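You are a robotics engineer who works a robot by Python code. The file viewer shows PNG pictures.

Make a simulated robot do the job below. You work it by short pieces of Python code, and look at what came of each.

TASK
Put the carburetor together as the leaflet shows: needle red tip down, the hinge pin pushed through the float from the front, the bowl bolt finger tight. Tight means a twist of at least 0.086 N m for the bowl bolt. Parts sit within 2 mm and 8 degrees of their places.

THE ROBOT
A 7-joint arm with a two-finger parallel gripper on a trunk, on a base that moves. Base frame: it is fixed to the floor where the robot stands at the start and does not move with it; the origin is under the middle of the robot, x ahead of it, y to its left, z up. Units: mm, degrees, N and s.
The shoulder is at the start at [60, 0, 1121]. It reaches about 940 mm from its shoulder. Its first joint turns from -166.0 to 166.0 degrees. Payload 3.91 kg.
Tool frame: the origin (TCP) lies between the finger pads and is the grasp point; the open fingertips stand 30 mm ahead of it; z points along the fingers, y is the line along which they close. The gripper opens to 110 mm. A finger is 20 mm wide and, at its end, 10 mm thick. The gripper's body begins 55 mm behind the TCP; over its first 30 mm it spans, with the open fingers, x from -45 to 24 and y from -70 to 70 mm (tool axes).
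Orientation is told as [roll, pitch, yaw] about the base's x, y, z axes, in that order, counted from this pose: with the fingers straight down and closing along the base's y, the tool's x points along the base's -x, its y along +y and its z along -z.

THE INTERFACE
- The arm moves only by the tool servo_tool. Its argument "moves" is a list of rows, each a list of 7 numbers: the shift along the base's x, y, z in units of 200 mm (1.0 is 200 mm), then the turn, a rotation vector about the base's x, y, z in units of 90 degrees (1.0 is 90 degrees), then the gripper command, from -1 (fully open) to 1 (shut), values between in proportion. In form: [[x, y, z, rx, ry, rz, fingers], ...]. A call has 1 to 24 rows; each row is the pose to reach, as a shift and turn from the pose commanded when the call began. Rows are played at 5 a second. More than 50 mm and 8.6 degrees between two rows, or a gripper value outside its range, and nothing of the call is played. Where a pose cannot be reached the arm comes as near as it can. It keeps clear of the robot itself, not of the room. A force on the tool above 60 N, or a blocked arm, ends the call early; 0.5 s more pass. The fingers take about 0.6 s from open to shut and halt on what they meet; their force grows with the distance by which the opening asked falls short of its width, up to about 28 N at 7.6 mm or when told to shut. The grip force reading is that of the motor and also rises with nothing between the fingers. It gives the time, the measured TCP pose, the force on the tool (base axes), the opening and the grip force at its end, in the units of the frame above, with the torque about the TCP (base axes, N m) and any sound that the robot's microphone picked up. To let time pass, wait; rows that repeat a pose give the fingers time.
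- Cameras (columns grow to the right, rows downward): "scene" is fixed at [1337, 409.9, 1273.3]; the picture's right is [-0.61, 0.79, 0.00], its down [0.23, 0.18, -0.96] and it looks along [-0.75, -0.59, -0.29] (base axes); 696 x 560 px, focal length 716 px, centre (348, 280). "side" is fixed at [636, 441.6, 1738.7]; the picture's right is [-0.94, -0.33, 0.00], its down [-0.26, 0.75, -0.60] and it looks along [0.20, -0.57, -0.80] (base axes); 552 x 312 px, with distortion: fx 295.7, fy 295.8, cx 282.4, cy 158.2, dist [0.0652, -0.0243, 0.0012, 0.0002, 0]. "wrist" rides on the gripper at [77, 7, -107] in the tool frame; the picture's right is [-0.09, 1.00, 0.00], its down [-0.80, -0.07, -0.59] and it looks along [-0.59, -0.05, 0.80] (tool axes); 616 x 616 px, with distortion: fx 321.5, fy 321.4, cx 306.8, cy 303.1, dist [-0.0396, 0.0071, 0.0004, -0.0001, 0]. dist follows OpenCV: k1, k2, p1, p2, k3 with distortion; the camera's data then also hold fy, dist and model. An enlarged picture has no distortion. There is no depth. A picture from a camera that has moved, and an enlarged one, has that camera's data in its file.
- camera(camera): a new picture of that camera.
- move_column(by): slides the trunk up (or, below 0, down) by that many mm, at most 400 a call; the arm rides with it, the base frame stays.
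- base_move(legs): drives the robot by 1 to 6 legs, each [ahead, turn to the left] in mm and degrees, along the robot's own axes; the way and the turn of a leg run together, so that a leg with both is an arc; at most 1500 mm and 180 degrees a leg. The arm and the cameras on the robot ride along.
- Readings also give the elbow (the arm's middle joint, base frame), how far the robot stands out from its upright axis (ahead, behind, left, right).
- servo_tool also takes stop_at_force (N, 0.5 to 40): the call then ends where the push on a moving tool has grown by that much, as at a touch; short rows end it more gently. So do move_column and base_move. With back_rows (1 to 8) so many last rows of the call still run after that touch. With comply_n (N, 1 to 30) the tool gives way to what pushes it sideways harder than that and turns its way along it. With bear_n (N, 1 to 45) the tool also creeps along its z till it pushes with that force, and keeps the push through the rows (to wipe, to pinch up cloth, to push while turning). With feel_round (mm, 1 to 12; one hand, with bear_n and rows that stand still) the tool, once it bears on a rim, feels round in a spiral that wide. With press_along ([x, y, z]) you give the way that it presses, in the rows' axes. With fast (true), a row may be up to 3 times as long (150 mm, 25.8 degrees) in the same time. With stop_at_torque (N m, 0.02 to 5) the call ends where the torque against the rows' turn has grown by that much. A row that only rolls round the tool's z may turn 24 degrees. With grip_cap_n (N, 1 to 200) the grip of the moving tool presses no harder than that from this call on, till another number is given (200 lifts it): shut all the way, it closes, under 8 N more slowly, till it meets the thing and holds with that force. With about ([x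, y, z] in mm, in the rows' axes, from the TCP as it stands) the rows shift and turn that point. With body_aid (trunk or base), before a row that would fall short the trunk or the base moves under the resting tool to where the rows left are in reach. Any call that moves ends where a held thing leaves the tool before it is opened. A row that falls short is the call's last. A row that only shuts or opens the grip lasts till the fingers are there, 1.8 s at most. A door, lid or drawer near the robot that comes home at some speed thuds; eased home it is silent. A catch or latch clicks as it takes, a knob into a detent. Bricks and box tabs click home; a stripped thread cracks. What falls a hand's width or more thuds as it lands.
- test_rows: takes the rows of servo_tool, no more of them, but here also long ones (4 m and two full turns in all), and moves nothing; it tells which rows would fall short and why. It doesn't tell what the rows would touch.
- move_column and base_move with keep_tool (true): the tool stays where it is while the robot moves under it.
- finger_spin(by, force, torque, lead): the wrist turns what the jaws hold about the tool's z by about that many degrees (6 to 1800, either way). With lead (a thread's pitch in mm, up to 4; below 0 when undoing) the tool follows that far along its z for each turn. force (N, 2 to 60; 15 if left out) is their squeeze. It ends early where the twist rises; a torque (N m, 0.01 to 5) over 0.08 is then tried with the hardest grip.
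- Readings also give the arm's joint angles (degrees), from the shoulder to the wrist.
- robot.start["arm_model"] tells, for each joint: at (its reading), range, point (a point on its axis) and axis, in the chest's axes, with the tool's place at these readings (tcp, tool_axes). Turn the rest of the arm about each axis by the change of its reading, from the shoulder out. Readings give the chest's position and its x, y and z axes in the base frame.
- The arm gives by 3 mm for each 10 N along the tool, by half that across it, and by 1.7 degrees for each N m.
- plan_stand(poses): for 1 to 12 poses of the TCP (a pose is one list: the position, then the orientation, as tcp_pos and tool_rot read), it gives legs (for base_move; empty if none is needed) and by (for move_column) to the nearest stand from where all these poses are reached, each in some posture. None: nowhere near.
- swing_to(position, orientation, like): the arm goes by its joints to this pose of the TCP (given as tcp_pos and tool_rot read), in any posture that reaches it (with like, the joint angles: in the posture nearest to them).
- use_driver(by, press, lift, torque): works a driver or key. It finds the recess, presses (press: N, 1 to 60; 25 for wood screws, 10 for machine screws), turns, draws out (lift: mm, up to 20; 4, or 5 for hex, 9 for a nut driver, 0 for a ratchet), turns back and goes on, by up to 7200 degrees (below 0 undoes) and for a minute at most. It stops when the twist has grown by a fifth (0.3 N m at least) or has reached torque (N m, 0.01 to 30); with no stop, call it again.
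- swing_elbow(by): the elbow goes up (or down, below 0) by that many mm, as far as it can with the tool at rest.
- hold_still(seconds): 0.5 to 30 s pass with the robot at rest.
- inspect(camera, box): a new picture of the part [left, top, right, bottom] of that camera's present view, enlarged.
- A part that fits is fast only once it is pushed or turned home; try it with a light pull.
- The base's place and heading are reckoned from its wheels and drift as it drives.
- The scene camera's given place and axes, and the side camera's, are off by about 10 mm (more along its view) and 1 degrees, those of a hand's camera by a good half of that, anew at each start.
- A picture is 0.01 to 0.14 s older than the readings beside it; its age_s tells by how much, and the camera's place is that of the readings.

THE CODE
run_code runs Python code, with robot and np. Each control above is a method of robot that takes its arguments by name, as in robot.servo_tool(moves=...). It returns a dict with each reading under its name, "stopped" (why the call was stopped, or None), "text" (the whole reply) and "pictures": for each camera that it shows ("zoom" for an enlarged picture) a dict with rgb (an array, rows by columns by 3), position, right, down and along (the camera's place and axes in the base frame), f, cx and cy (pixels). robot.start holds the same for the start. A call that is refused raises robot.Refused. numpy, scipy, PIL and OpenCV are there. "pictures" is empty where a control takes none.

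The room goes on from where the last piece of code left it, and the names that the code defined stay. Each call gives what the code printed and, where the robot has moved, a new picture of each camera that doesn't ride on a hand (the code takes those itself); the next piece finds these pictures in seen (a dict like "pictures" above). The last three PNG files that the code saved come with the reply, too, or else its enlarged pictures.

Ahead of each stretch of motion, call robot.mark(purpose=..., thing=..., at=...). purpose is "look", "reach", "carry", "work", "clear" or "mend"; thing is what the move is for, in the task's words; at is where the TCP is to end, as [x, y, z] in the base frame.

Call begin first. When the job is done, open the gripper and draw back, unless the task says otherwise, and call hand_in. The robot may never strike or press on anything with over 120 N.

Request:
begin()

```text
The code runs in /workdir/runs/start0.
clock: 0.0
tcp_pos: [409.4, -37.3, 1212.2]
tool_rot: [0.0, 0.0, 0.0]
contact_force: [-0.2, 0.1, 0.9]
torque: [0.0, 0.02, -0.02]
grip_width: 110.0
finger_force: 0.0
joint angles: [14.7, -4.2, 8.1, 114.2, 0.6, 69.9, -6.8]
elbow: [71.4, 0.5, 1506.8]
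trunk travel left (down, up): [-566.0, 44.0]
robot x, y, heading: [-2.7, -0.2, 0.0]
stands out: [455.0, 250.0, 258.0, 258.0]
chest position: [-0.4, -0.9, 1122.2]
chest axes: [[1.0, 0.0, 0.0], [0.0, 1.0, -0.0001], [0.0, 0.0001, 1.0]]
at 0 s; pictures: scene, side
```

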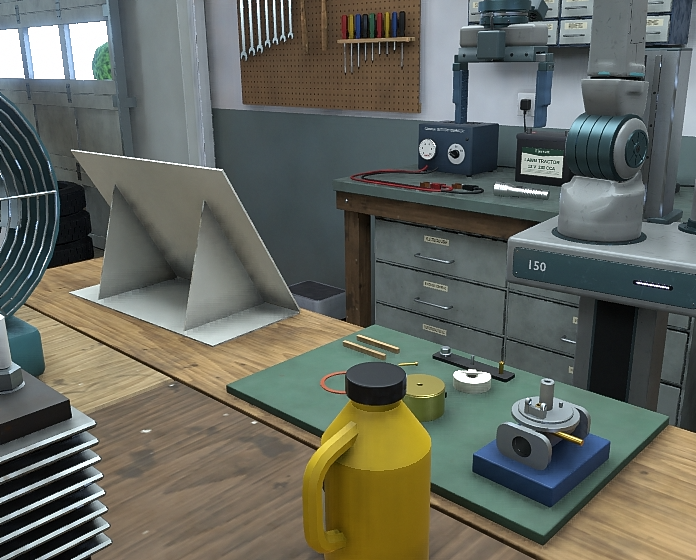

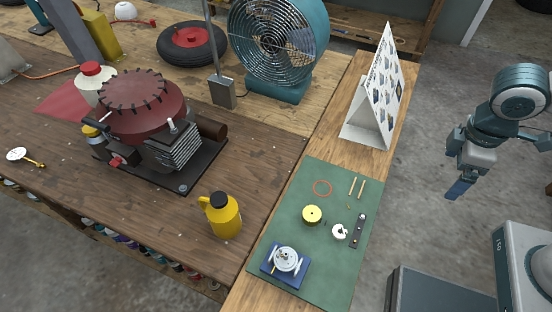

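```python
from PIL import Image
print(robot.start.keys())
print(robot.start['arm_model'])
r=robot.camera(camera='wrist'); w0=r['pictures']['wrist']; print({k:v for k,v in w0.items() if k!='rgb'})
Image.fromarray(w0['rgb']).save('w0.png')
r=robot.inspect(camera='scene',box=[300,310,640,540]); z=r['pictures']['zoom']; print({k:v for k,v in z.items() if k!='rgb'}, z['rgb'].shape)
Image.fromarray(z['rgb']).save('a.png')
r=robot.inspect(camera='side',box=[240,150,400,310]); z=r['pictures']['zoom']; print({k:v for k,v in z.items() if k!='rgb'}, z['rgb'].shape)
Image.fromarray(z['rgb']).save('b.png')
```

```text
dict_keys(['stopped', 'text', 'clock', 'tcp_pos', 'tool_rot', 'contact_force', 'torque', 'grip_width', 'finger_force', 'joint angles', 'elbow', 'trunk travel left (down, up)', 'robot x, y, heading', 'stands out', 'chest position', 'chest axes', 'pictures', 'arm_model'])
{'at': [14.74, -4.19, 8.12, 114.19, 0.62, 69.94, -6.82], 'range': [[-164.0, 164.0], [-84.0, 118.0], [-147.0, 147.0], [2.0, 147.0], [-164.0, 164.0], [-115.0, 115.0], [-172.0, 172.0]], 'point': [[60.0, -0.1, -159.9], [60.0, -0.1, 0.1], [51.9, 2.0, 113.8], [70.6, 2.6, 381.8], [188.0, -11.1, 378.9], [410.0, -37.8, 297.3], [410.0, -37.8, 227.3]], 'axis': [[0.0, 0.0001, -1.0], [0.2545, 0.9671, 0.0001], [-0.0706, 0.0185, 0.9973], [0.1157, 0.9932, -0.0102], [0.9327, -0.1122, -0.3428], [0.1194, 0.9928, 0.0], [0.0003, -0.0001, -1.0]], 'slides': [False, False, False, False, False, False, False], 'tcp': [410.0, -37.8, 92.3], 'tool_axes': [[-1.0, 0.0006, -0.0003], [0.0006, 1.0, -0.0001], [0.0003, -0.0001, -1.0]]}
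{'position': array([ 333.2,  -30.8, 1320.8]), 'right': array([ 0.0877,  0.9962, -0.    ]), 'down': array([ 0.8011, -0.0705,  0.5944]), 'along': array([ 0.592 , -0.0522, -0.8042]), 'f': 321.5, 'cx': 306.8, 'cy': 303.1, 'fy': 321.4, 'dist': array([-0.0396,  0.0071,  0.0004, -0.0001,  0.    ]), 'model': 'radial', 'age_s': 0.032}
{'position': array([1337. ,  409.9, 1273.3]), 'right': array([-0.6139,  0.7894,  0.    ]), 'down': array([ 0.2319,  0.1803, -0.9559]), 'along': array([-0.7546, -0.5868, -0.2937]), 'f': 1465.0, 'cx': 98.3, 'cy': -13.2, 'age_s': 0.066} (560, 696, 3)
{'position': array([ 636. ,  441.6, 1738.7]), 'right': array([-0.9444, -0.3287,  0.    ]), 'down': array([-0.2618,  0.7523, -0.6045]), 'along': array([ 0.1987, -0.571 , -0.7966]), 'f': 591.3, 'cx': 201.8, 'cy': 16.3, 'age_s': 0.082} (315, 552, 3)
at 0 s; pictures: w0.png, a.png, b.png
```

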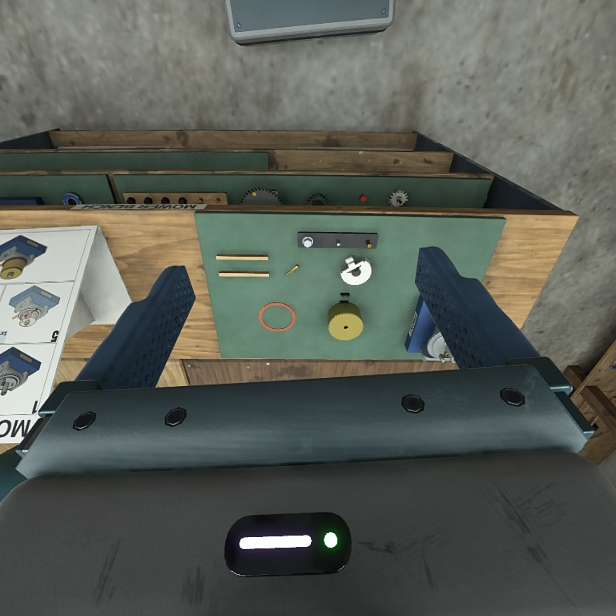

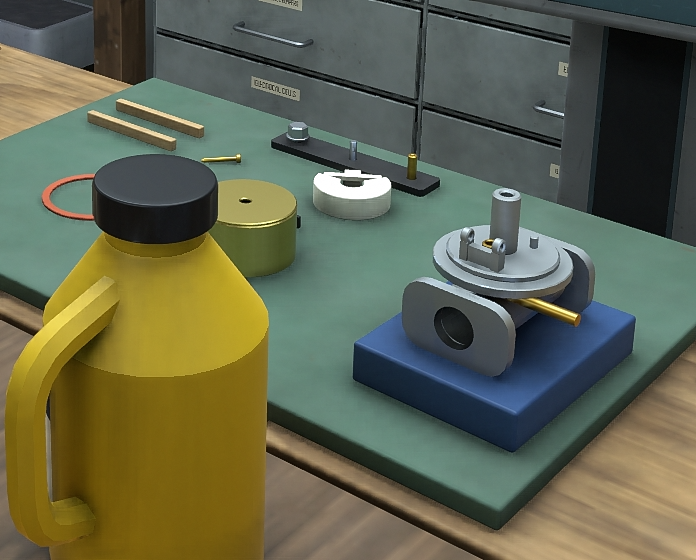

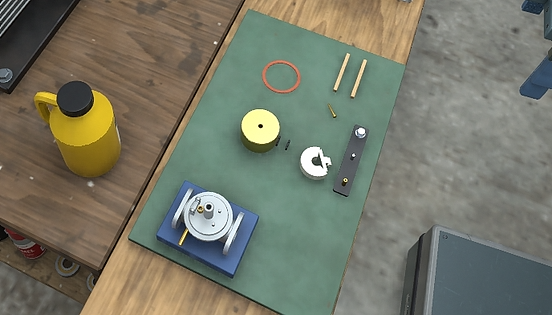

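```python
def insp(cam,box,fn=None,rot=0):
    r=robot.inspect(camera=cam,box=box); z=r['pictures']['zoom']
    if fn:
        im=Image.fromarray(z['rgb'])
        if rot: im=im.rotate(rot,expand=True,resample=Image.BICUBIC)
        im.save(fn)
    return z
z=insp('side',[340,15,420,155],'a.png')
z=insp('wrist',[0,215,230,445],'b.png',180)
z=insp('wrist',[200,200,400,370],'c.png')
```

```text
at 0 s; pictures: a.png, b.png, c.png
```

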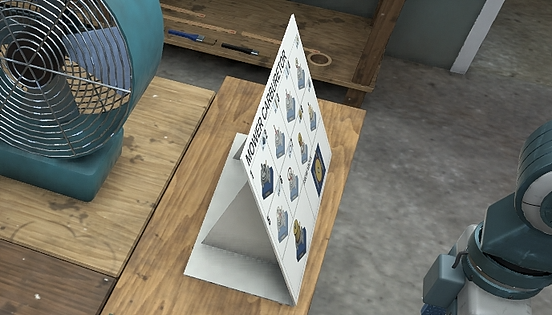

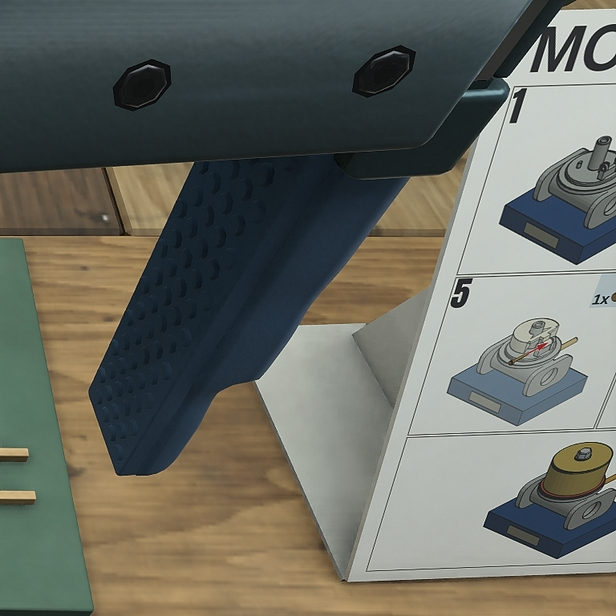

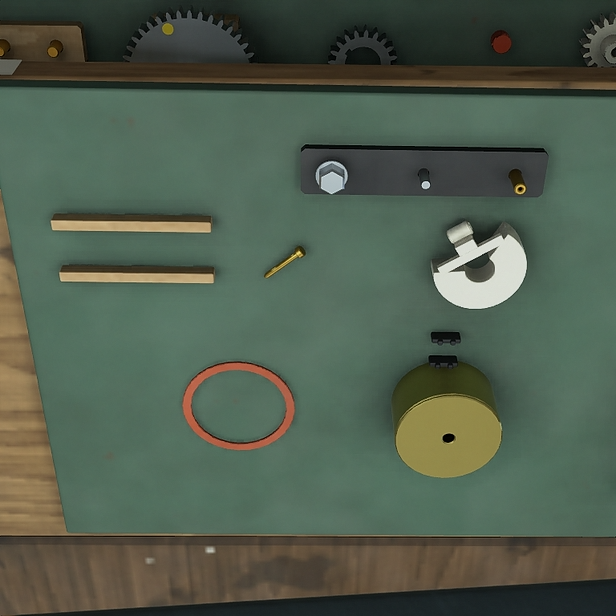

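```python
import cv2
def ray(p,u,v):
    f=p['f']; fy=p.get('fy',f)
    if 'dist' in p and p['dist'] is not None:
        K=np.array([[f,0,p['cx']],[0,fy,p['cy']],[0,0,1.]])
        x,y=cv2.undistortPoints(np.array([[[u,v]]],float),K,np.array(p['dist'],float))[0,0]
    else:
        x=(u-p['cx'])/f; y=(v-p['cy'])/fy
    d=np.array(p['right'])*x+np.array(p['down'])*y+np.array(p['along'])
    return np.array(p['position'],float), d/np.linalg.norm(d)
def proj(p,X):
    X=np.atleast_2d(np.array(X,float))-np.array(p['position'])
    c=np.stack([X@p['right'],X@p['down'],X@p['along']],-1)
    x=c[:,0]/c[:,2]; y=c[:,1]/c[:,2]
    if 'dist' in p and p['dist'] is not None:
        k1,k2,p1,p2,k3=p['dist']; r2=x*x+y*y; s=1+k1*r2+k2*r2**2+k3*r2**3
        x,y=x*s+2*p1*x*y+p2*(r2+2*x*x), y*s+p1*(r2+2*y*y)+2*p2*x*y
    return np.stack([p['f']*x+p['cx'],p.get('fy',p['f'])*y+p['cy']],-1).squeeze()
def onz(p,u,v,z):
    o,d=ray(p,u,v); return o+d*(z-o[2])/d[2]
def tri(obs):
    A=np.zeros((3,3));b=np.zeros(3);R=[ray(*o) for o in obs]
    for o,d in R:
        M=np.eye(3)-np.outer(d,d);A+=M;b+=M@o
    X=np.linalg.solve(A,b)
    return X,[float(np.linalg.norm(np.cross(X-o,d))) for o,d in R]
np.set_printoptions(precision=2,suppress=True)
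zs=[insp('side',[335,y0,427,y0+52]) for y0 in (15,45,75,105)]
zA=insp('side',[340,15,420,155])
# corners in zA: TL(245,163) TR(293,12) BR(331,150) BL(294,303)
src=np.array([[244,163],[293,12],[331,150],[295,304]],np.float32)
W,H=1400,1000
Hm=cv2.getPerspectiveTransform(np.array([[0,0],[W,0],[W,H],[0,H]],np.float32),src)
uu,vv=np.meshgrid(np.arange(W),np.arange(H))
P=cv2.perspectiveTransform(np.stack([uu,vv],-1).astype(np.float32),Hm)
x=(P[...,0]-zA['cx'])/zA['f'];y=(P[...,1]-zA['cy'])/zA['f']
acc=np.zeros((H,W,3));wt=np.zeros((H,W,1))
for z in zs:
    print(z['f'],z['cx'],z['cy'],z['along'])
    mu=(x*z['f']+z['cx']).astype(np.float32);mv=(y*z['f']+z['cy']).astype(np.float32)
    m=((mu>1)&(mu<z['rgb'].shape[1]-2)&(mv>1)&(mv<z['rgb'].shape[0]-2))[...,None]
    acc+=cv2.remap(z['rgb'],mu,mv,cv2.INTER_CUBIC)*m;wt+=m
Image.fromarray((acc/np.maximum(wt,1)).astype(np.uint8)).save('a.png')
```

```text
1804.1 -315.5 861.4 [ 0.2  -0.57 -0.8 ]
1795.8 -314.4 680.6 [ 0.2  -0.57 -0.8 ]
1795.8 -315.7 501.8 [ 0.2  -0.57 -0.8 ]
1795.8 -316.1 321.6 [ 0.2  -0.57 -0.8 ]
at 0 s; pictures: a.png
```

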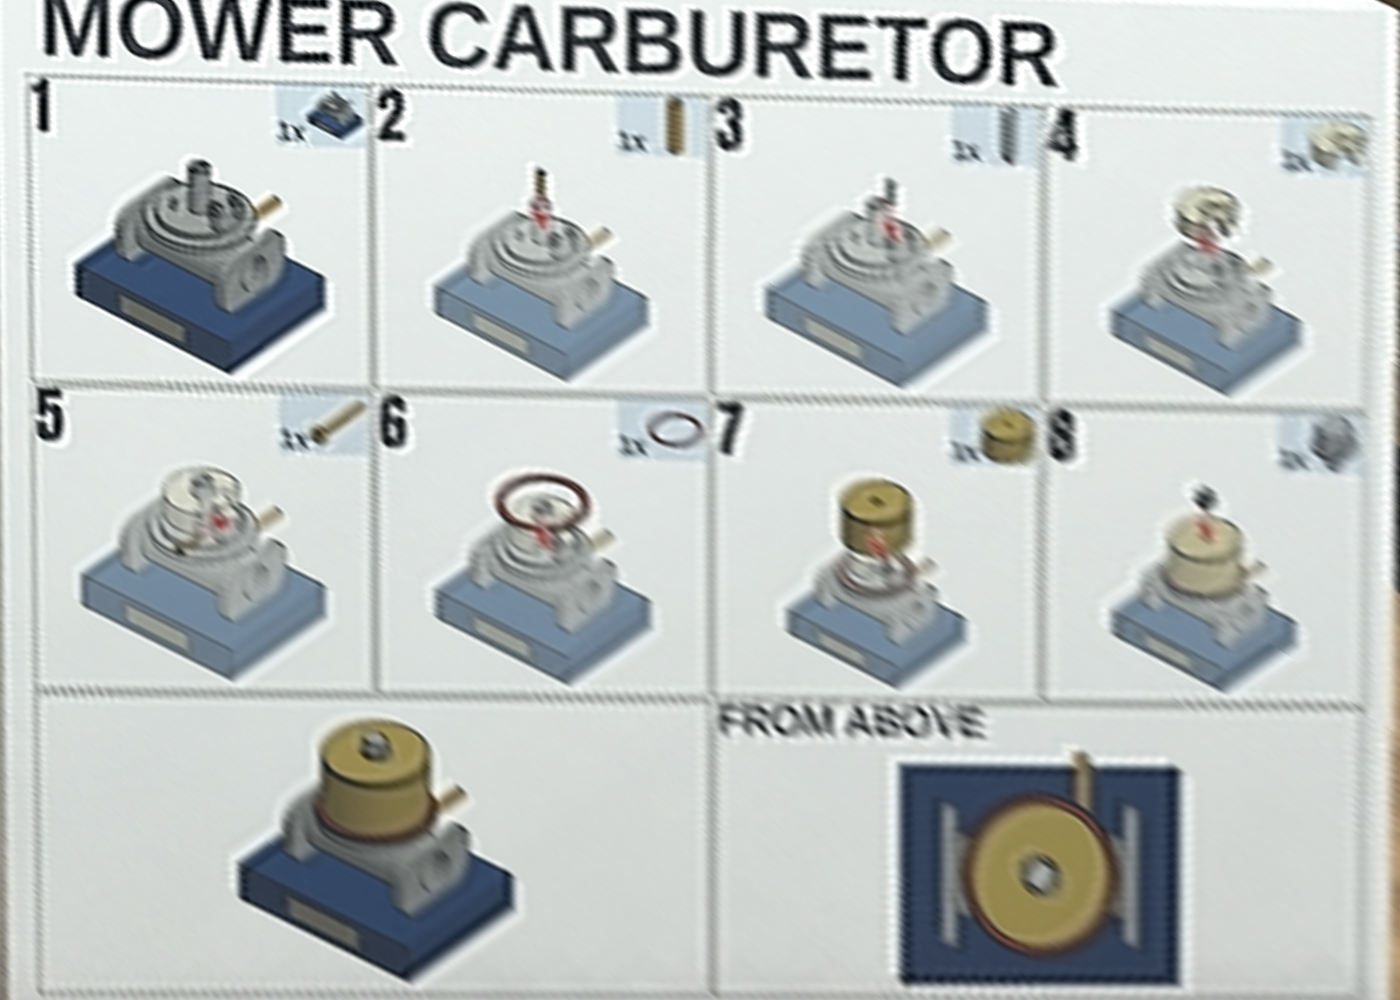

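```python
sB=insp('scene',[488,370,604,463],'a.png')
sP=insp('scene',[415,325,531,418],'b.png')
sQ=insp('scene',[315,320,431,413],'c.png')
```

```text
at 0 s; pictures: a.png, b.png, c.png
```

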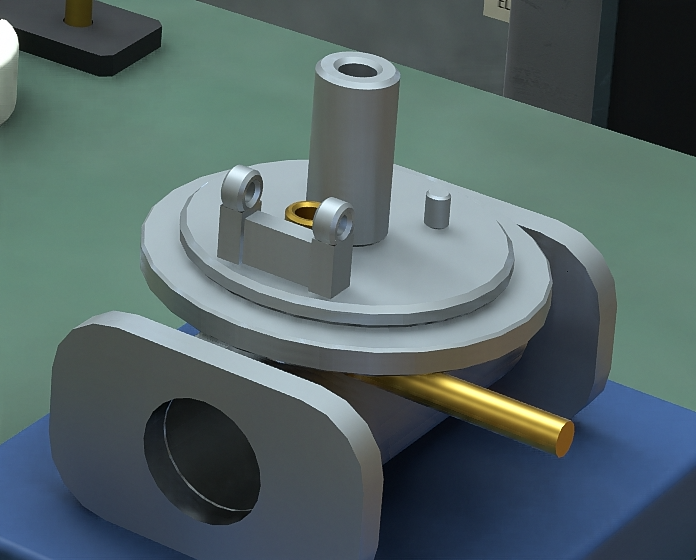

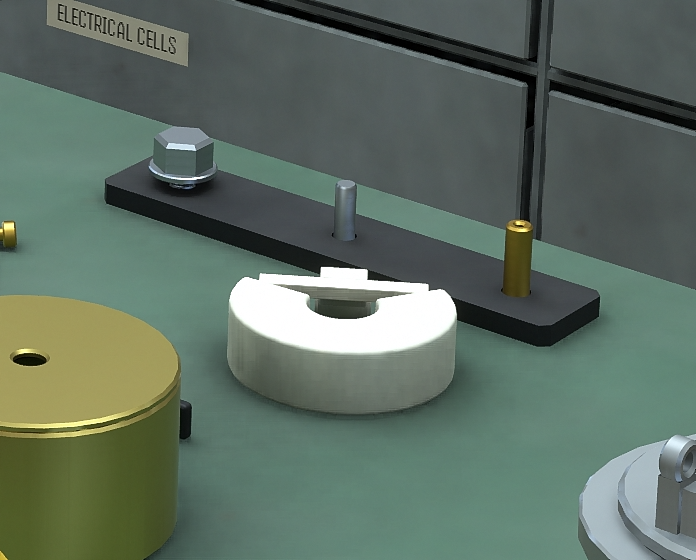

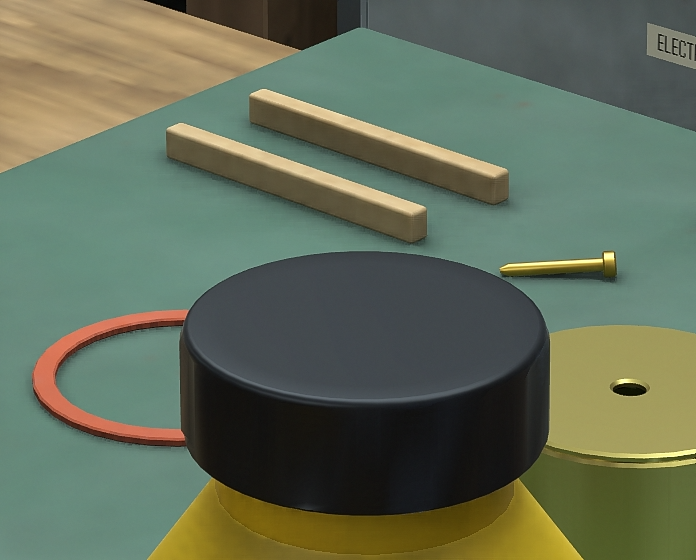

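```python
def up(z,fn,k=2,box=None):
    im=Image.fromarray(z['rgb'])
    if box: im=im.crop(box)
    im.resize((int(im.width*k),int(im.height*k)),Image.LANCZOS).save(fn)
dB=insp('side',[240,238,332,290]);up(dB,'a.png')
dP=insp('side',[292,200,384,252]);up(dP,'b.png')
dQ=insp('side',[292,168,384,220]);up(dQ,'c.png')
```

```text
at 0 s; pictures: a.png, b.png, c.png
```

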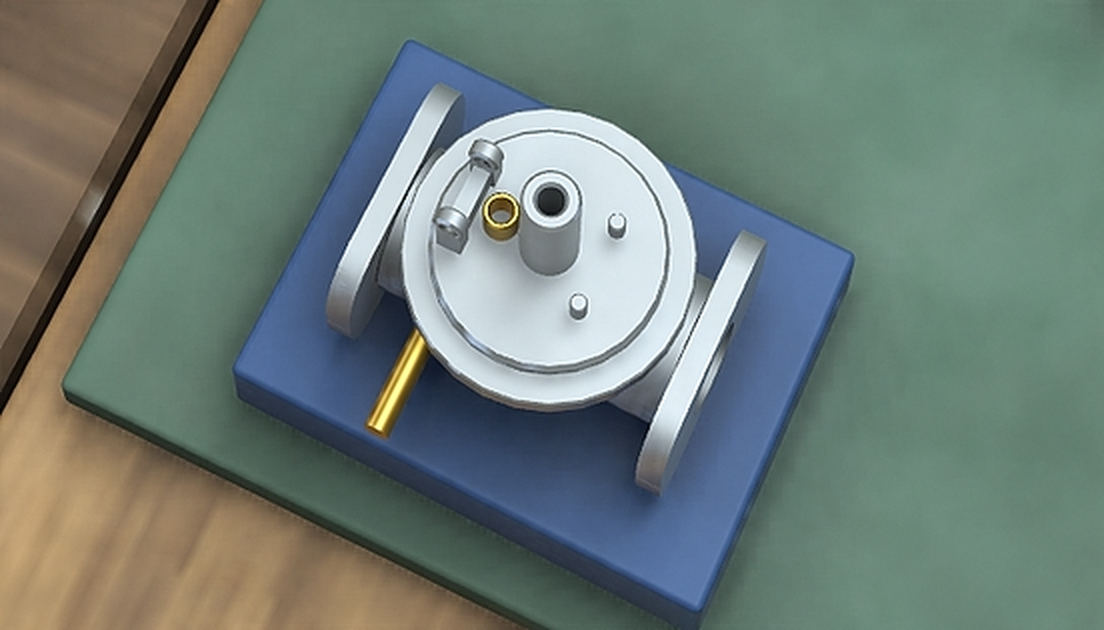

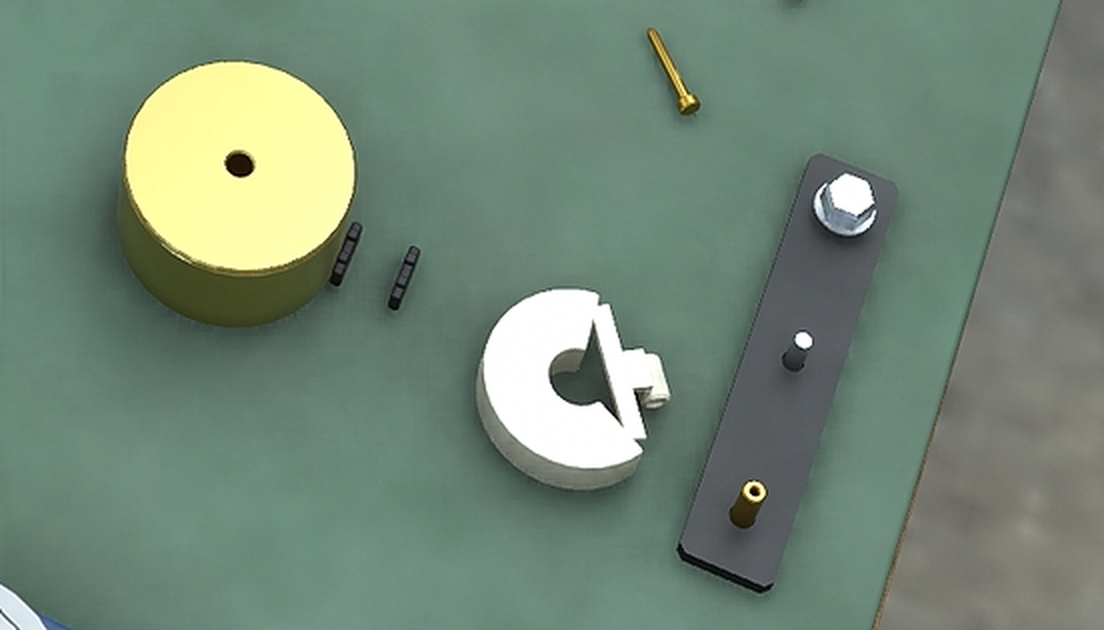

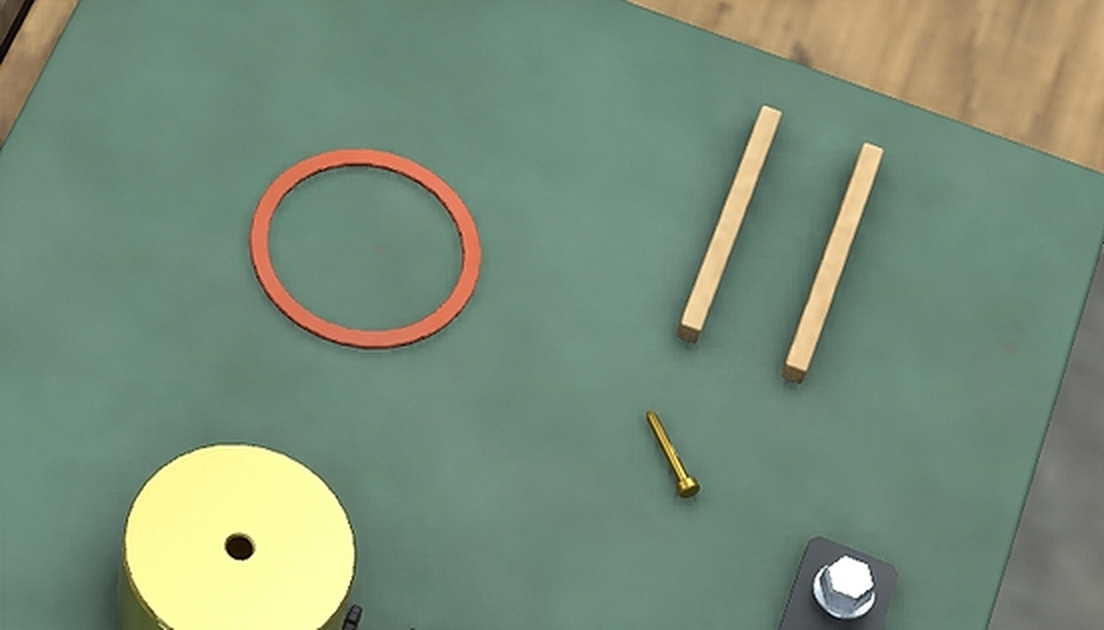

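```python
wP=insp('wrist',[285,215,388,318],'a.png')
wQ=insp('wrist',[208,238,311,341],'b.png')
wL=insp('wrist',[0,260,103,363],'c.png',180)
```

```text
at 0 s; pictures: a.png, b.png, c.png
```

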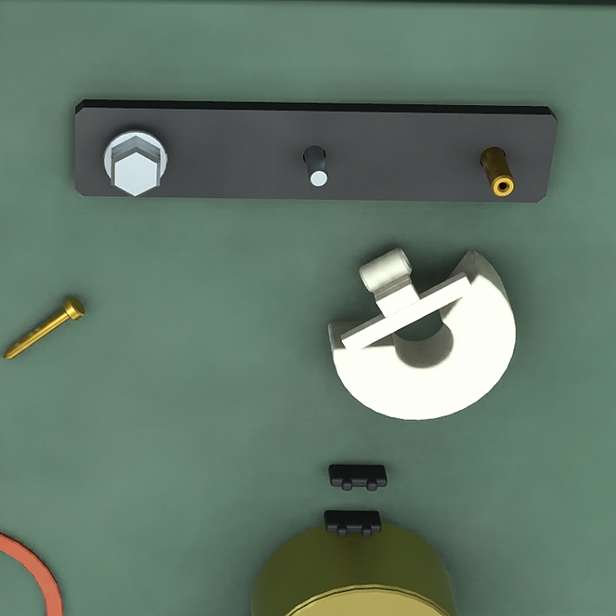

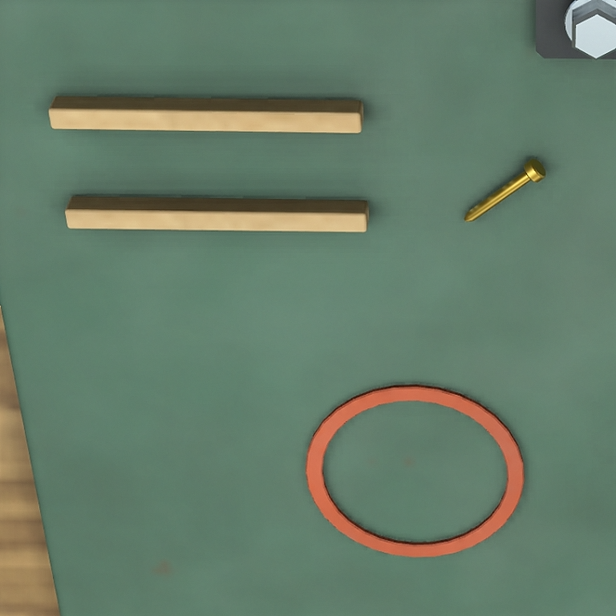

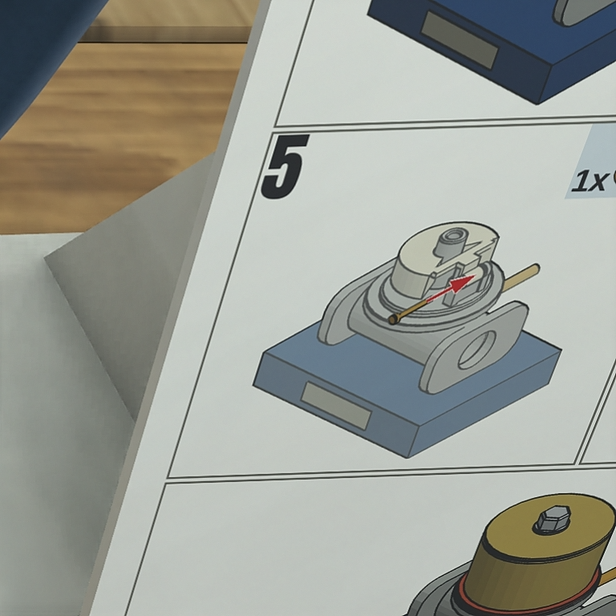

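```python
wR=insp('wrist',[300,270,403,373],'a.png')
wS=insp('wrist',[385,280,488,383],'b.png')
h=lambda u,v:((u+.5)/2-.5,(v+.5)/2-.5)
T={'jet':[(sP,519,224),(dP,*h(755,491)),(wP,503,186)],
'needle':[(sP,346,184),(dP,*h(803,340)),(wP,319,178)],
'bolt':[(sP,184,137),(dP,*h(852,194)),(wP,135,174)],
'bowl':[(sP,29,357),(dP,*h(239,163))],
'pintip':[(sQ,501,270),(dP,*h(651,30)),(wP,5,357)],
'pinhead':[(sQ,610,264),(dP,*h(689,103)),(wP,74,308)],
'post':[(sB,357,69),(dB,*h(551,199))],
'seat':[(sB,307,211),(dB,*h(501,210))],
'earF':[(sB,242,187),(dB,*h(486,156))],
'earB':[(sB,333,221),(dB,*h(451,221))],
'stop':[(sB,438,194),(dB,*h(578,301))],
}
for k,o in T.items(): print(k,*tri(o), tri(o[:2])[0])
```

```text
jet [547.07  46.67 898.99] [3.740467591959282, 8.385502235818166, 6.230155254866105] [547.33  50.9  901.17]
needle [542.62   2.46 895.67] [3.2100829201330914, 7.938555067554249, 6.137687747911385] [543.03   6.8  897.58]
bolt [537.86 -41.98 894.64] [2.60429789676494, 7.595457769372604, 6.2702097995740855] [538.21 -37.57 896.08]
bowl [688.85  15.32 913.35] [4.037276913819188, 4.037276913819086] [688.85  15.32 913.35]
pintip [595.66 -81.34 879.2 ] [2.1760895085937277, 7.437890715865769, 6.925185451378588] [596.28 -76.17 880.71]
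pinhead [581.54 -61.47 880.98] [2.287591030486225, 7.117482607128012, 6.571546171503354] [582.2  -56.53 882.68]
post [717.29 178.71 974.18] [5.643889663043823, 5.643889663043848] [717.29 178.71 974.18]
seat [729.23 177.37 953.12] [5.878430127634638, 5.8784301276345845] [729.23 177.37 953.12]
earF [735.89 168.66 957.41] [5.667474767804244, 5.667474767804259] [735.89 168.66 957.41]
earB [738.23 185.02 957.54] [5.616468644624968, 5.616468644624917] [738.23 185.02 957.54]
stop [706.75 190.27 951.3 ] [5.788409652048052, 5.788409652048074] [706.75 190.27 951.3 ]
at 0 s; pictures: a.png, b.png
```

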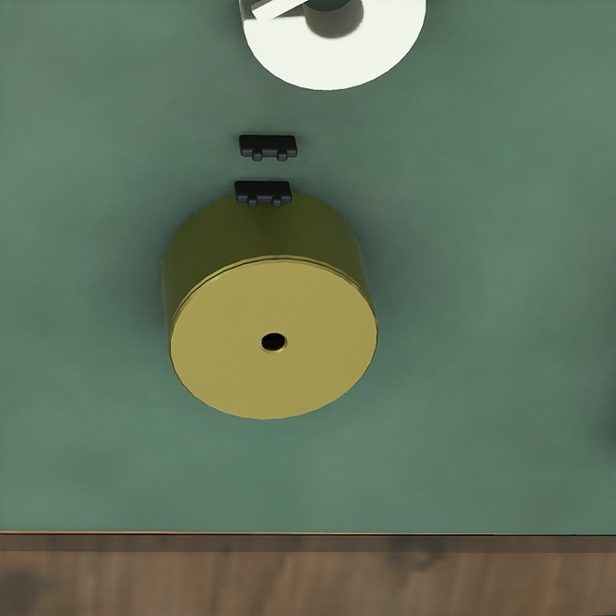

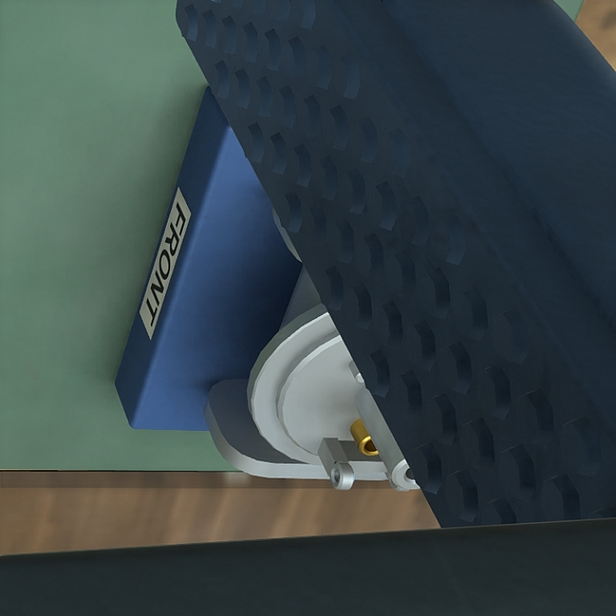

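```python
r=robot.camera(camera='wrist'); print(r['text']); print({k:v for k,v in r.items() if k not in('pictures','text')}); print(r['pictures']['wrist']['position'])
print(robot.start['tcp_pos'],robot.start['tool_rot'],robot.start['pictures'].keys())
sG=insp('scene',[420,0,590,137],'a.png')
dG=insp('side',[420,135,530,205]);up(dG,'b.png')
wG=insp('wrist',[140,130,480,470],'c.png')
```

```text
taken
{'stopped': None, 'taken': ''}
[ 333.2  -30.8 1320.8]
[409.4, -37.3, 1212.2] [0.0, 0.0, 0.0] dict_keys(['scene', 'wrist', 'side'])
at 0 s; pictures: a.png, b.png, c.png
```

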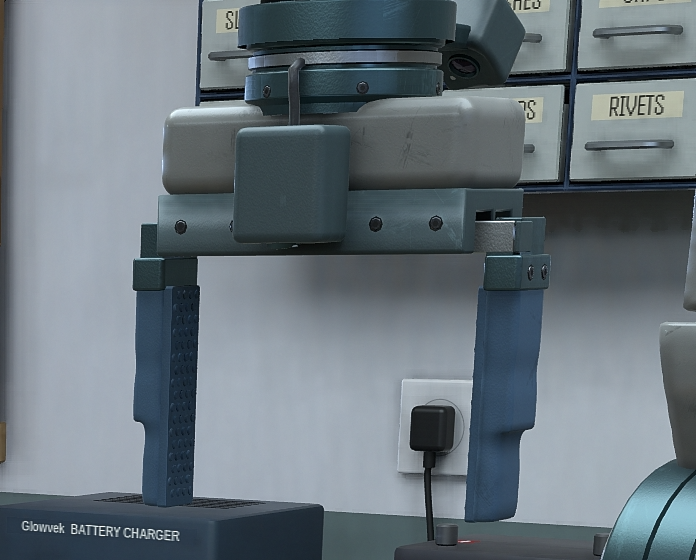

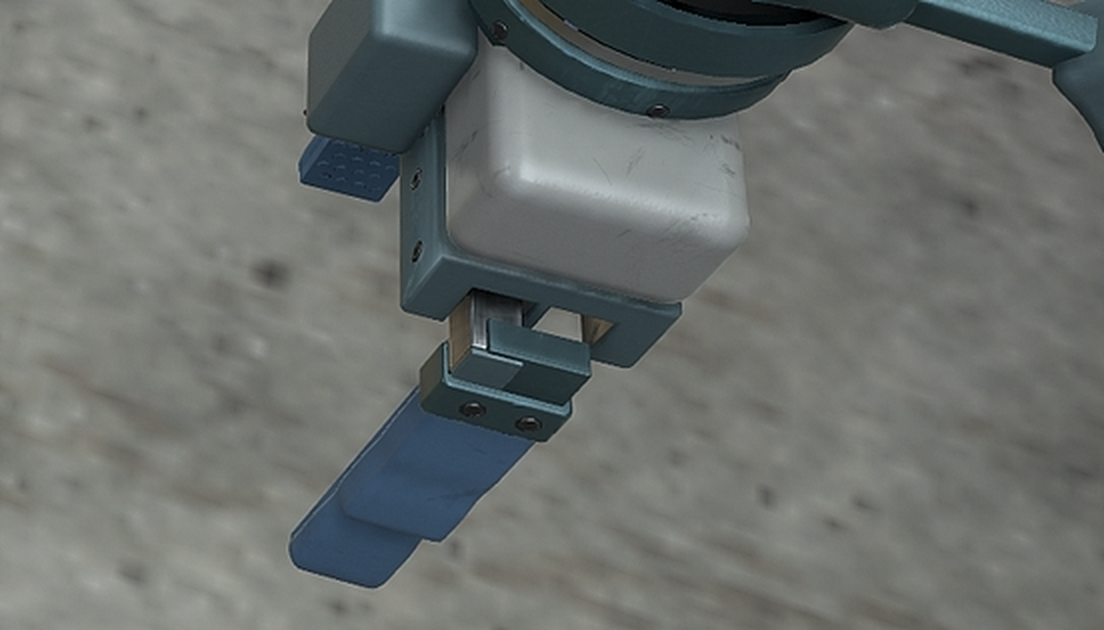

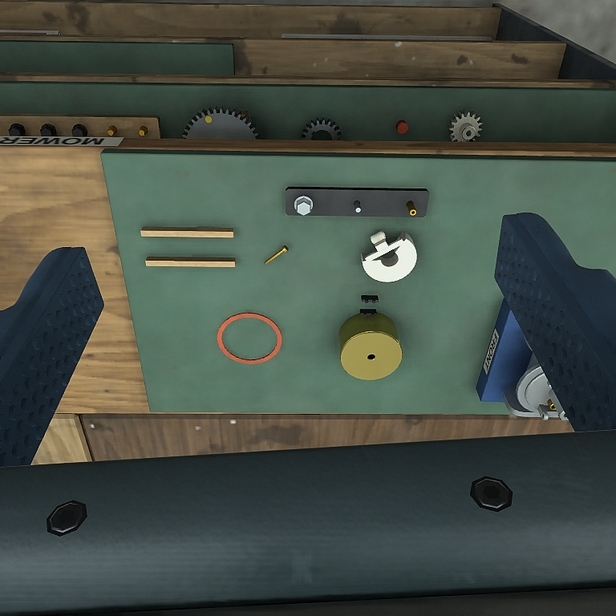

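```python
from PIL import ImageDraw
from scipy.spatial.transform import Rotation as Rot
from scipy.optimize import least_squares
def camR(p):
    R=np.stack([p['right'],p['down'],p['along']],1); U,S,Vt=np.linalg.svd(R); return U@Vt
Rt0=np.array([[-1.0, 0.0006, -0.0003], [0.0006, 1.0, 0], [0.0003, 0, -1.0]]).T
U,S,Vt=np.linalg.svd(Rt0);Rt0=U@Vt
t0=np.array([410.,-37.8,1213.4])
Rm=Rt0.T@camR(w0); tm=Rt0.T@(w0['position']-t0)
print(Rm,tm)
def toolpose(p):
    R=camR(p)@Rm.T; return R,np.array(p['position'])-R@tm
def draw(z,fn,pts=None,lines=None,k=1,box=None,p=None,col=(255,0,0)):
    im=Image.fromarray(z['rgb']); p=p or z
    ox=oy=0
    if box: im=im.crop(box);ox,oy=box[:2]
    im=im.resize((int(im.width*k),int(im.height*k)),Image.BICUBIC); d=ImageDraw.Draw(im)
    f=lambda X:(np.atleast_2d(proj(p,X))-[ox,oy]+.5)*k-.5
    if pts is not None:
        for u,v in f(pts): d.line([u-4,v,u+4,v],fill=col);d.line([u,v-4,u,v+4],fill=col)
    for L in (lines or []):
        d.line([tuple(q) for q in f(L)],fill=col)
    im.save(fn)
def fingerlines(R,t,w):
    L=[]
    for s in(-1,1):
        y=s*w/2;y2=s*(w/2+10)
        L.append(np.array([[10,y,0],[10,y,30],[-10,y,30],[-10,y,0]])@R.T+t)
        L.append(np.array([[10,y,30],[10,y2,30],[10,y2,10]])@R.T+t)
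    return L
fL=insp('wrist',[115,245,218,348]);fR=insp('wrist',[395,230,498,333])
draw(fL,'a.png',lines=fingerlines(Rt0,t0,110),k=1.5);draw(fR,'b.png',lines=fingerlines(Rt0,t0,110),k=1.5)
sG=insp('scene',[442,50,558,143]);draw(sG,'c.png',lines=fingerlines(Rt0,t0,110),k=1.5)
```

```text
[[-0.09 -0.8  -0.59]
 [ 1.   -0.07 -0.05]
 [ 0.   -0.59  0.8 ]] [  76.77    6.95 -107.42]
at 0 s; pictures: a.png, b.png, c.png
```

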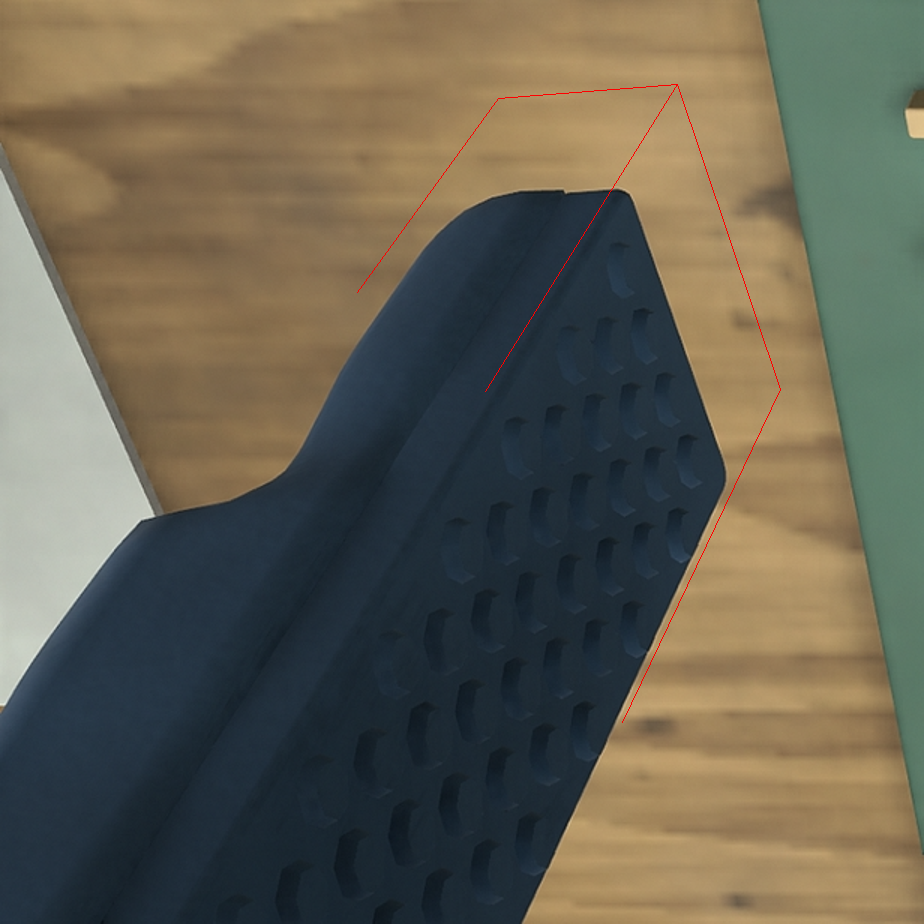

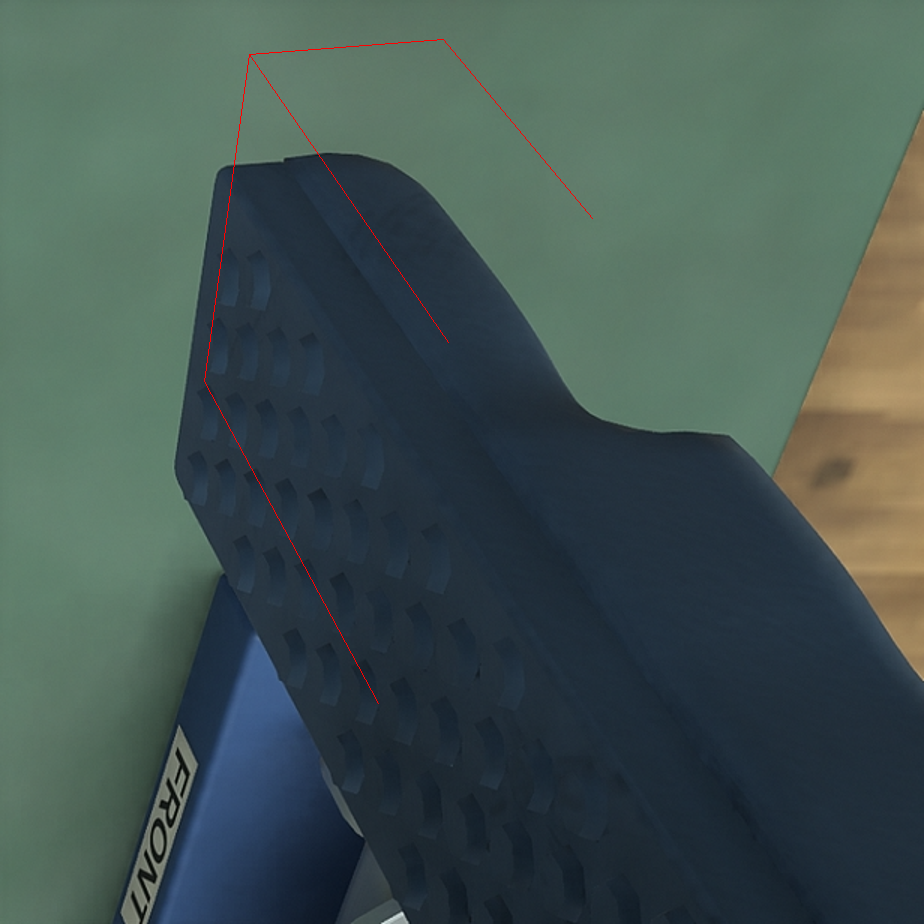

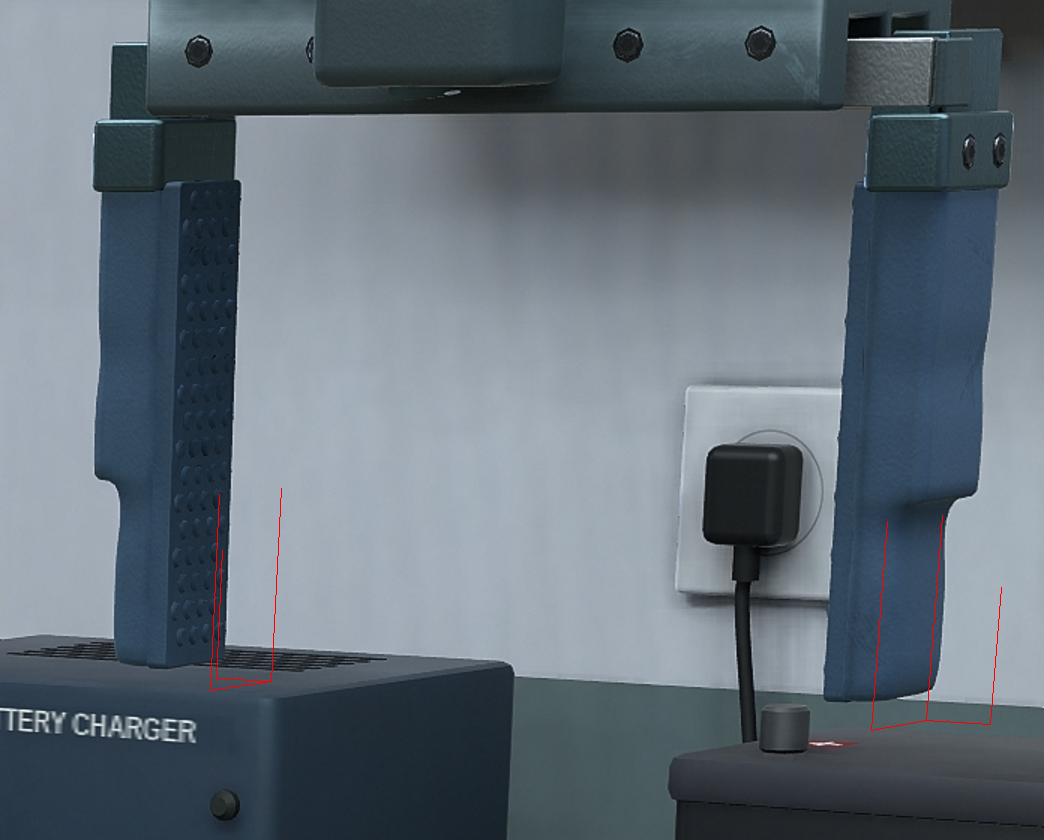

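```python
CAL={'wrist':np.zeros(6),'scene':np.zeros(6),'side':np.zeros(6)}
def camname(p):
    x=np.array(p['position'])
    if np.linalg.norm(x-[1337,409.9,1273.3])<1: return 'scene'
    if np.linalg.norm(x-[636,441.6,1738.7])<1: return 'side'
    return 'wrist'
def cal(p,C=None):
    C=C or CAL
    if '_R' not in p: p['_R']=camR(p);p['_n']=camname(p)
    c=C[p['_n']];R=p['_R'];R2=R@cv2.Rodrigues(np.radians(c[3:]))[0]
    q={k:v for k,v in p.items() if k not in('_R','_n')};q['position']=np.array(p['position'])+R@c[:3];q['right'],q['down'],q['along']=R2.T
    return q
g=lambda u,v,k=1.5:((u+.5)/k-.5,(v+.5)/k-.5)
OBS={k:list(v) for k,v in T.items()}
OBS['bowl'].append((wR,273.5,342))
OBS['ring']=[(dQ,*h(366,247)),(wQ,415,471)]
OBS['st1']=[(sQ,500,170),(dQ,*h(795,366)),(wQ,361,123)]
OBS['st2']=[(sQ,419,207),(dQ,*h(691,326)),(wQ,367,222)]
OBS['st3']=[(sQ,256,91),(dQ,*h(874,145)),(wQ,50,118)]
OBS['st4']=[(sQ,174,125),(dQ,*h(772,107)),(wQ,67,218)]
# known tool points: (picture,u,v,tool point,Rtool,ttool,sigma px)
FO=[(fL,*g(627,187),[10,-55,30],Rt0,t0,5),(fL,*g(729,480),[-10,-55,30],Rt0,t0,5),(fR,*g(219,165),[10,55,30],Rt0,t0,5),(fR,*g(173,473),[-10,55,30],Rt0,t0,5),
(sG,*g(168,668),[-10,-55,30],Rt0,t0,2),(sG,*g(226,657),[10,-55,30],Rt0,t0,2),(sG,*g(823,701),[-10,55,30],Rt0,t0,2)]
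PT={}
def BA(verbose=True,thr=2.5):
    names=[k for k in OBS if len(OBS[k])>1]
    x0=np.concatenate([CAL['wrist'],CAL['scene'],CAL['side']]+[tri([(cal(o[0]),o[1],o[2]) for o in OBS[k]])[0] for k in names])
    def res(x,rep=False):
        C={'wrist':x[:6],'scene':x[6:12],'side':x[12:18]};r=[x[:3]/4,x[3:6]/.6,x[6:9]/10,x[9:12]/1,x[12:15]/10,x[15:18]/1];cache={}
        def cc(p):
            if id(p) not in cache: cache[id(p)]=cal(p,C)
            return cache[id(p)]
        for i,k in enumerate(names):
            X=x[18+3*i:21+3*i]
            for o in OBS[k]:
                e=proj(cc(o[0]),X)-o[1:3];r.append(e/(o[3] if len(o)>3 else 1))
                if rep and np.abs(e).max()>thr: print('  ',k,camname(o[0]),o[1:3],e)
        for p,u,v,X,R,t,s in FO:
            e=proj(cc(p),R@X+t)-[u,v];r.append(e/s)
            if rep: print('  finger',camname(p),X,e)
        return np.concatenate(r)
    s=least_squares(res,x0,loss='soft_l1',f_scale=2)
    x=s.x;CAL.update({'wrist':x[:6],'scene':x[6:12],'side':x[12:18]})
    sd=np.sqrt(np.diag(np.linalg.inv(s.jac.T@s.jac)))
    for i,k in enumerate(names): PT[k]=x[18+3*i:21+3*i]
    if verbose:
        res(x,True);print(CAL,sd[:6],'rms',np.sqrt(np.mean(s.fun**2)))
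        for i,k in enumerate(names): print(k,PT[k],sd[18+3*i:21+3*i])
BA()
print(robot.plan_stand(poses=[[547,47,920,0,0,0],[717,178,1005,0,0,0],[737,177,990,0,0,172],[745,150,985,0,0,82],[717,178,1050,0,0,172],[585,-65,905,0,0,-55]])['text'])
```

```text
finger wrist [10, -55, 30] [-0.1  -2.53]
  finger wrist [-10, -55, 30] [2.3 3.1]
  finger wrist [10, 55, 30] [-1.65 -4.5 ]
  finger wrist [-10, 55, 30] [-1.28  4.01]
  finger scene [-10, -55, 30] [-1.07 -0.07]
  finger scene [10, -55, 30] [1.17 0.72]
  finger scene [-10, 55, 30] [ 0.34 -0.75]
{'wrist': array([-0.03, -5.27,  1.31,  0.12,  0.75,  0.03]), 'scene': array([ 2.4 , -1.29, -4.95, -0.19,  0.03,  0.84]), 'side': array([ 0.85, -2.17, 13.3 ,  0.03,  0.32,  0.  ])} [0.97 1.13 0.54 0.4  0.31 0.18] rms 0.4828042064078244
jet [544.38  47.16 896.3 ] [2.41 1.58 1.57]
needle [540.02   3.13 893.08] [2.36 1.57 1.53]
bolt [535.44 -41.11 892.13] [2.31 1.57 1.51]
bowl [685.    10.83 909.13] [2.78 1.96 2.08]
pintip [593.11 -80.38 876.99] [2.52 1.82 1.76]
pinhead [578.94 -60.46 878.58] [2.49 1.76 1.7 ]
post [713.99 175.08 969.76] [3.08 1.9  2.29]
seat [725.89 173.14 948.34] [3.16 1.98 2.38]
earF [732.43 164.46 952.78] [3.15 1.99 2.4 ]
earB [734.82 181.01 952.69] [3.2  2.   2.43]
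stop [703.64 186.46 946.29] [3.12 1.93 2.3 ]
ring [ 678.03 -105.74  876.74] [2.77 2.11 2.31]
st1 [ 558.81 -103.18  883.91] [2.38 1.72 1.63]
st2 [ 587.98 -106.06  883.98] [2.45 1.8  1.74]
st3 [ 550.66 -181.27  883.29] [2.35 1.82 1.67]
st4 [ 580.06 -184.11  883.34] [2.41 1.9  1.78]
legs: [[150.0, 0.0]]
by: 0.0
at 0 s; pictures: scene, side
```

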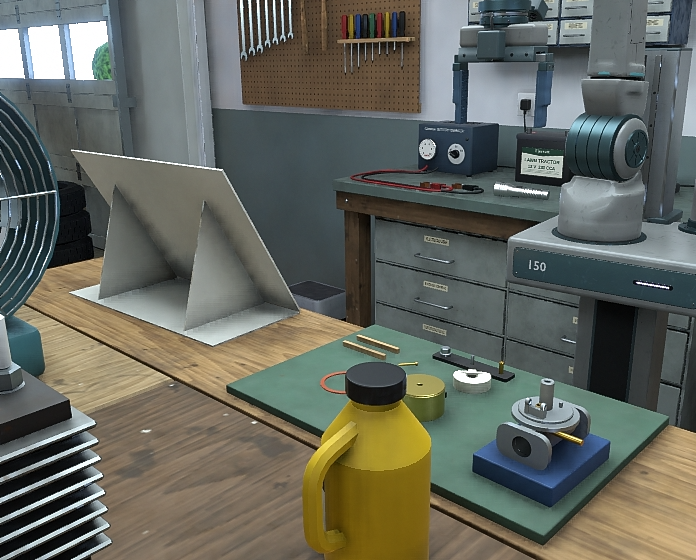

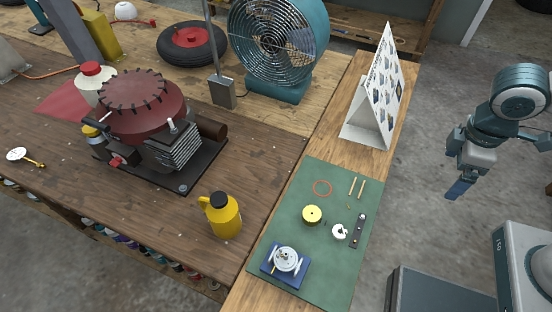

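```python
P=[[547,47,920,0,0,0],[714,175,1005,0,0,0],[714,175,1060,0,0,0],[733,172,990,0,0,172],[733,172,990,0,0,-8],[740,140,985,0,0,82],[740,140,985,0,0,-98],[714,175,1050,0,0,172],[585,-65,905,0,0,-55]]
for p in P:
    print(p,repr(robot.plan_stand(poses=[p])['text']))
    d=(np.array(p[:3])-t0)/200
    print('   ',robot.test_rows(moves=[[*d,0,0,p[5]/90,-1]])['text'])
# base front edge in wrist picture, bench edge
cw=cal(w0)
for z in (200,300,400): print(z,onz(cw,236,42,z),onz(cw,388,28,z))
print('bench',onz(cw,575,213,868),onz(cw,195,206,868), 'low shelf',onz(cw,415,132,100),onz(cw,60,131,100))
sd0=robot.start['pictures']['side']
print(tri([(cw,236,42),(cal(sd0),396,266)]))
```

```text
[547, 47, 920, 0, 0, 0] 'legs: []\nby: 0.0'
    every row is in reach
[714, 175, 1005, 0, 0, 0] 'legs: [[150.0, 0.0]]\nby: 0.0'
    every row is in reach
[714, 175, 1060, 0, 0, 0] 'legs: [[150.0, 0.0]]\nby: 0.0'
    every row is in reach
[733, 172, 990, 0, 0, 172] 'legs: [[150.0, 0.0]]\nby: 0.0'
    every row is in reach
[733, 172, 990, 0, 0, -8] 'legs: [[150.0, 0.0]]\nby: 0.0'
    every row is in reach
[740, 140, 985, 0, 0, 82] 'legs: [[150.0, 0.0]]\nby: 0.0'
    every row is in reach
[740, 140, 985, 0, 0, -98] 'legs: [[150.0, 0.0]]\nby: 0.0'
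    every row is in reach
[714, 175, 1050, 0, 0, 172] 'legs: [[150.0, 0.0]]\nby: 0.0'
    every row is in reach
[585, -65, 905, 0, 0, -55] 'legs: []\nby: 0.0'
    every row is in reach
200 [ 247.3  -206.17  200.  ] [249.6 208.1 200. ]
300 [ 254.68 -190.44  300.  ] [256.78 186.73 300.  ]
400 [ 262.07 -174.71  400.  ] [263.96 165.36 400.  ]
bench [528.67 357.82 868.  ] [ 474.28 -196.75  868.  ] low shelf [530.39 338.43 100.  ] [ 419.51 -871.42  100.  ]
(array([ 250.85, -205.39,  215.46]), [2.9237590235814994, 2.923759023581525])
at 0 s; pictures: scene, side
```

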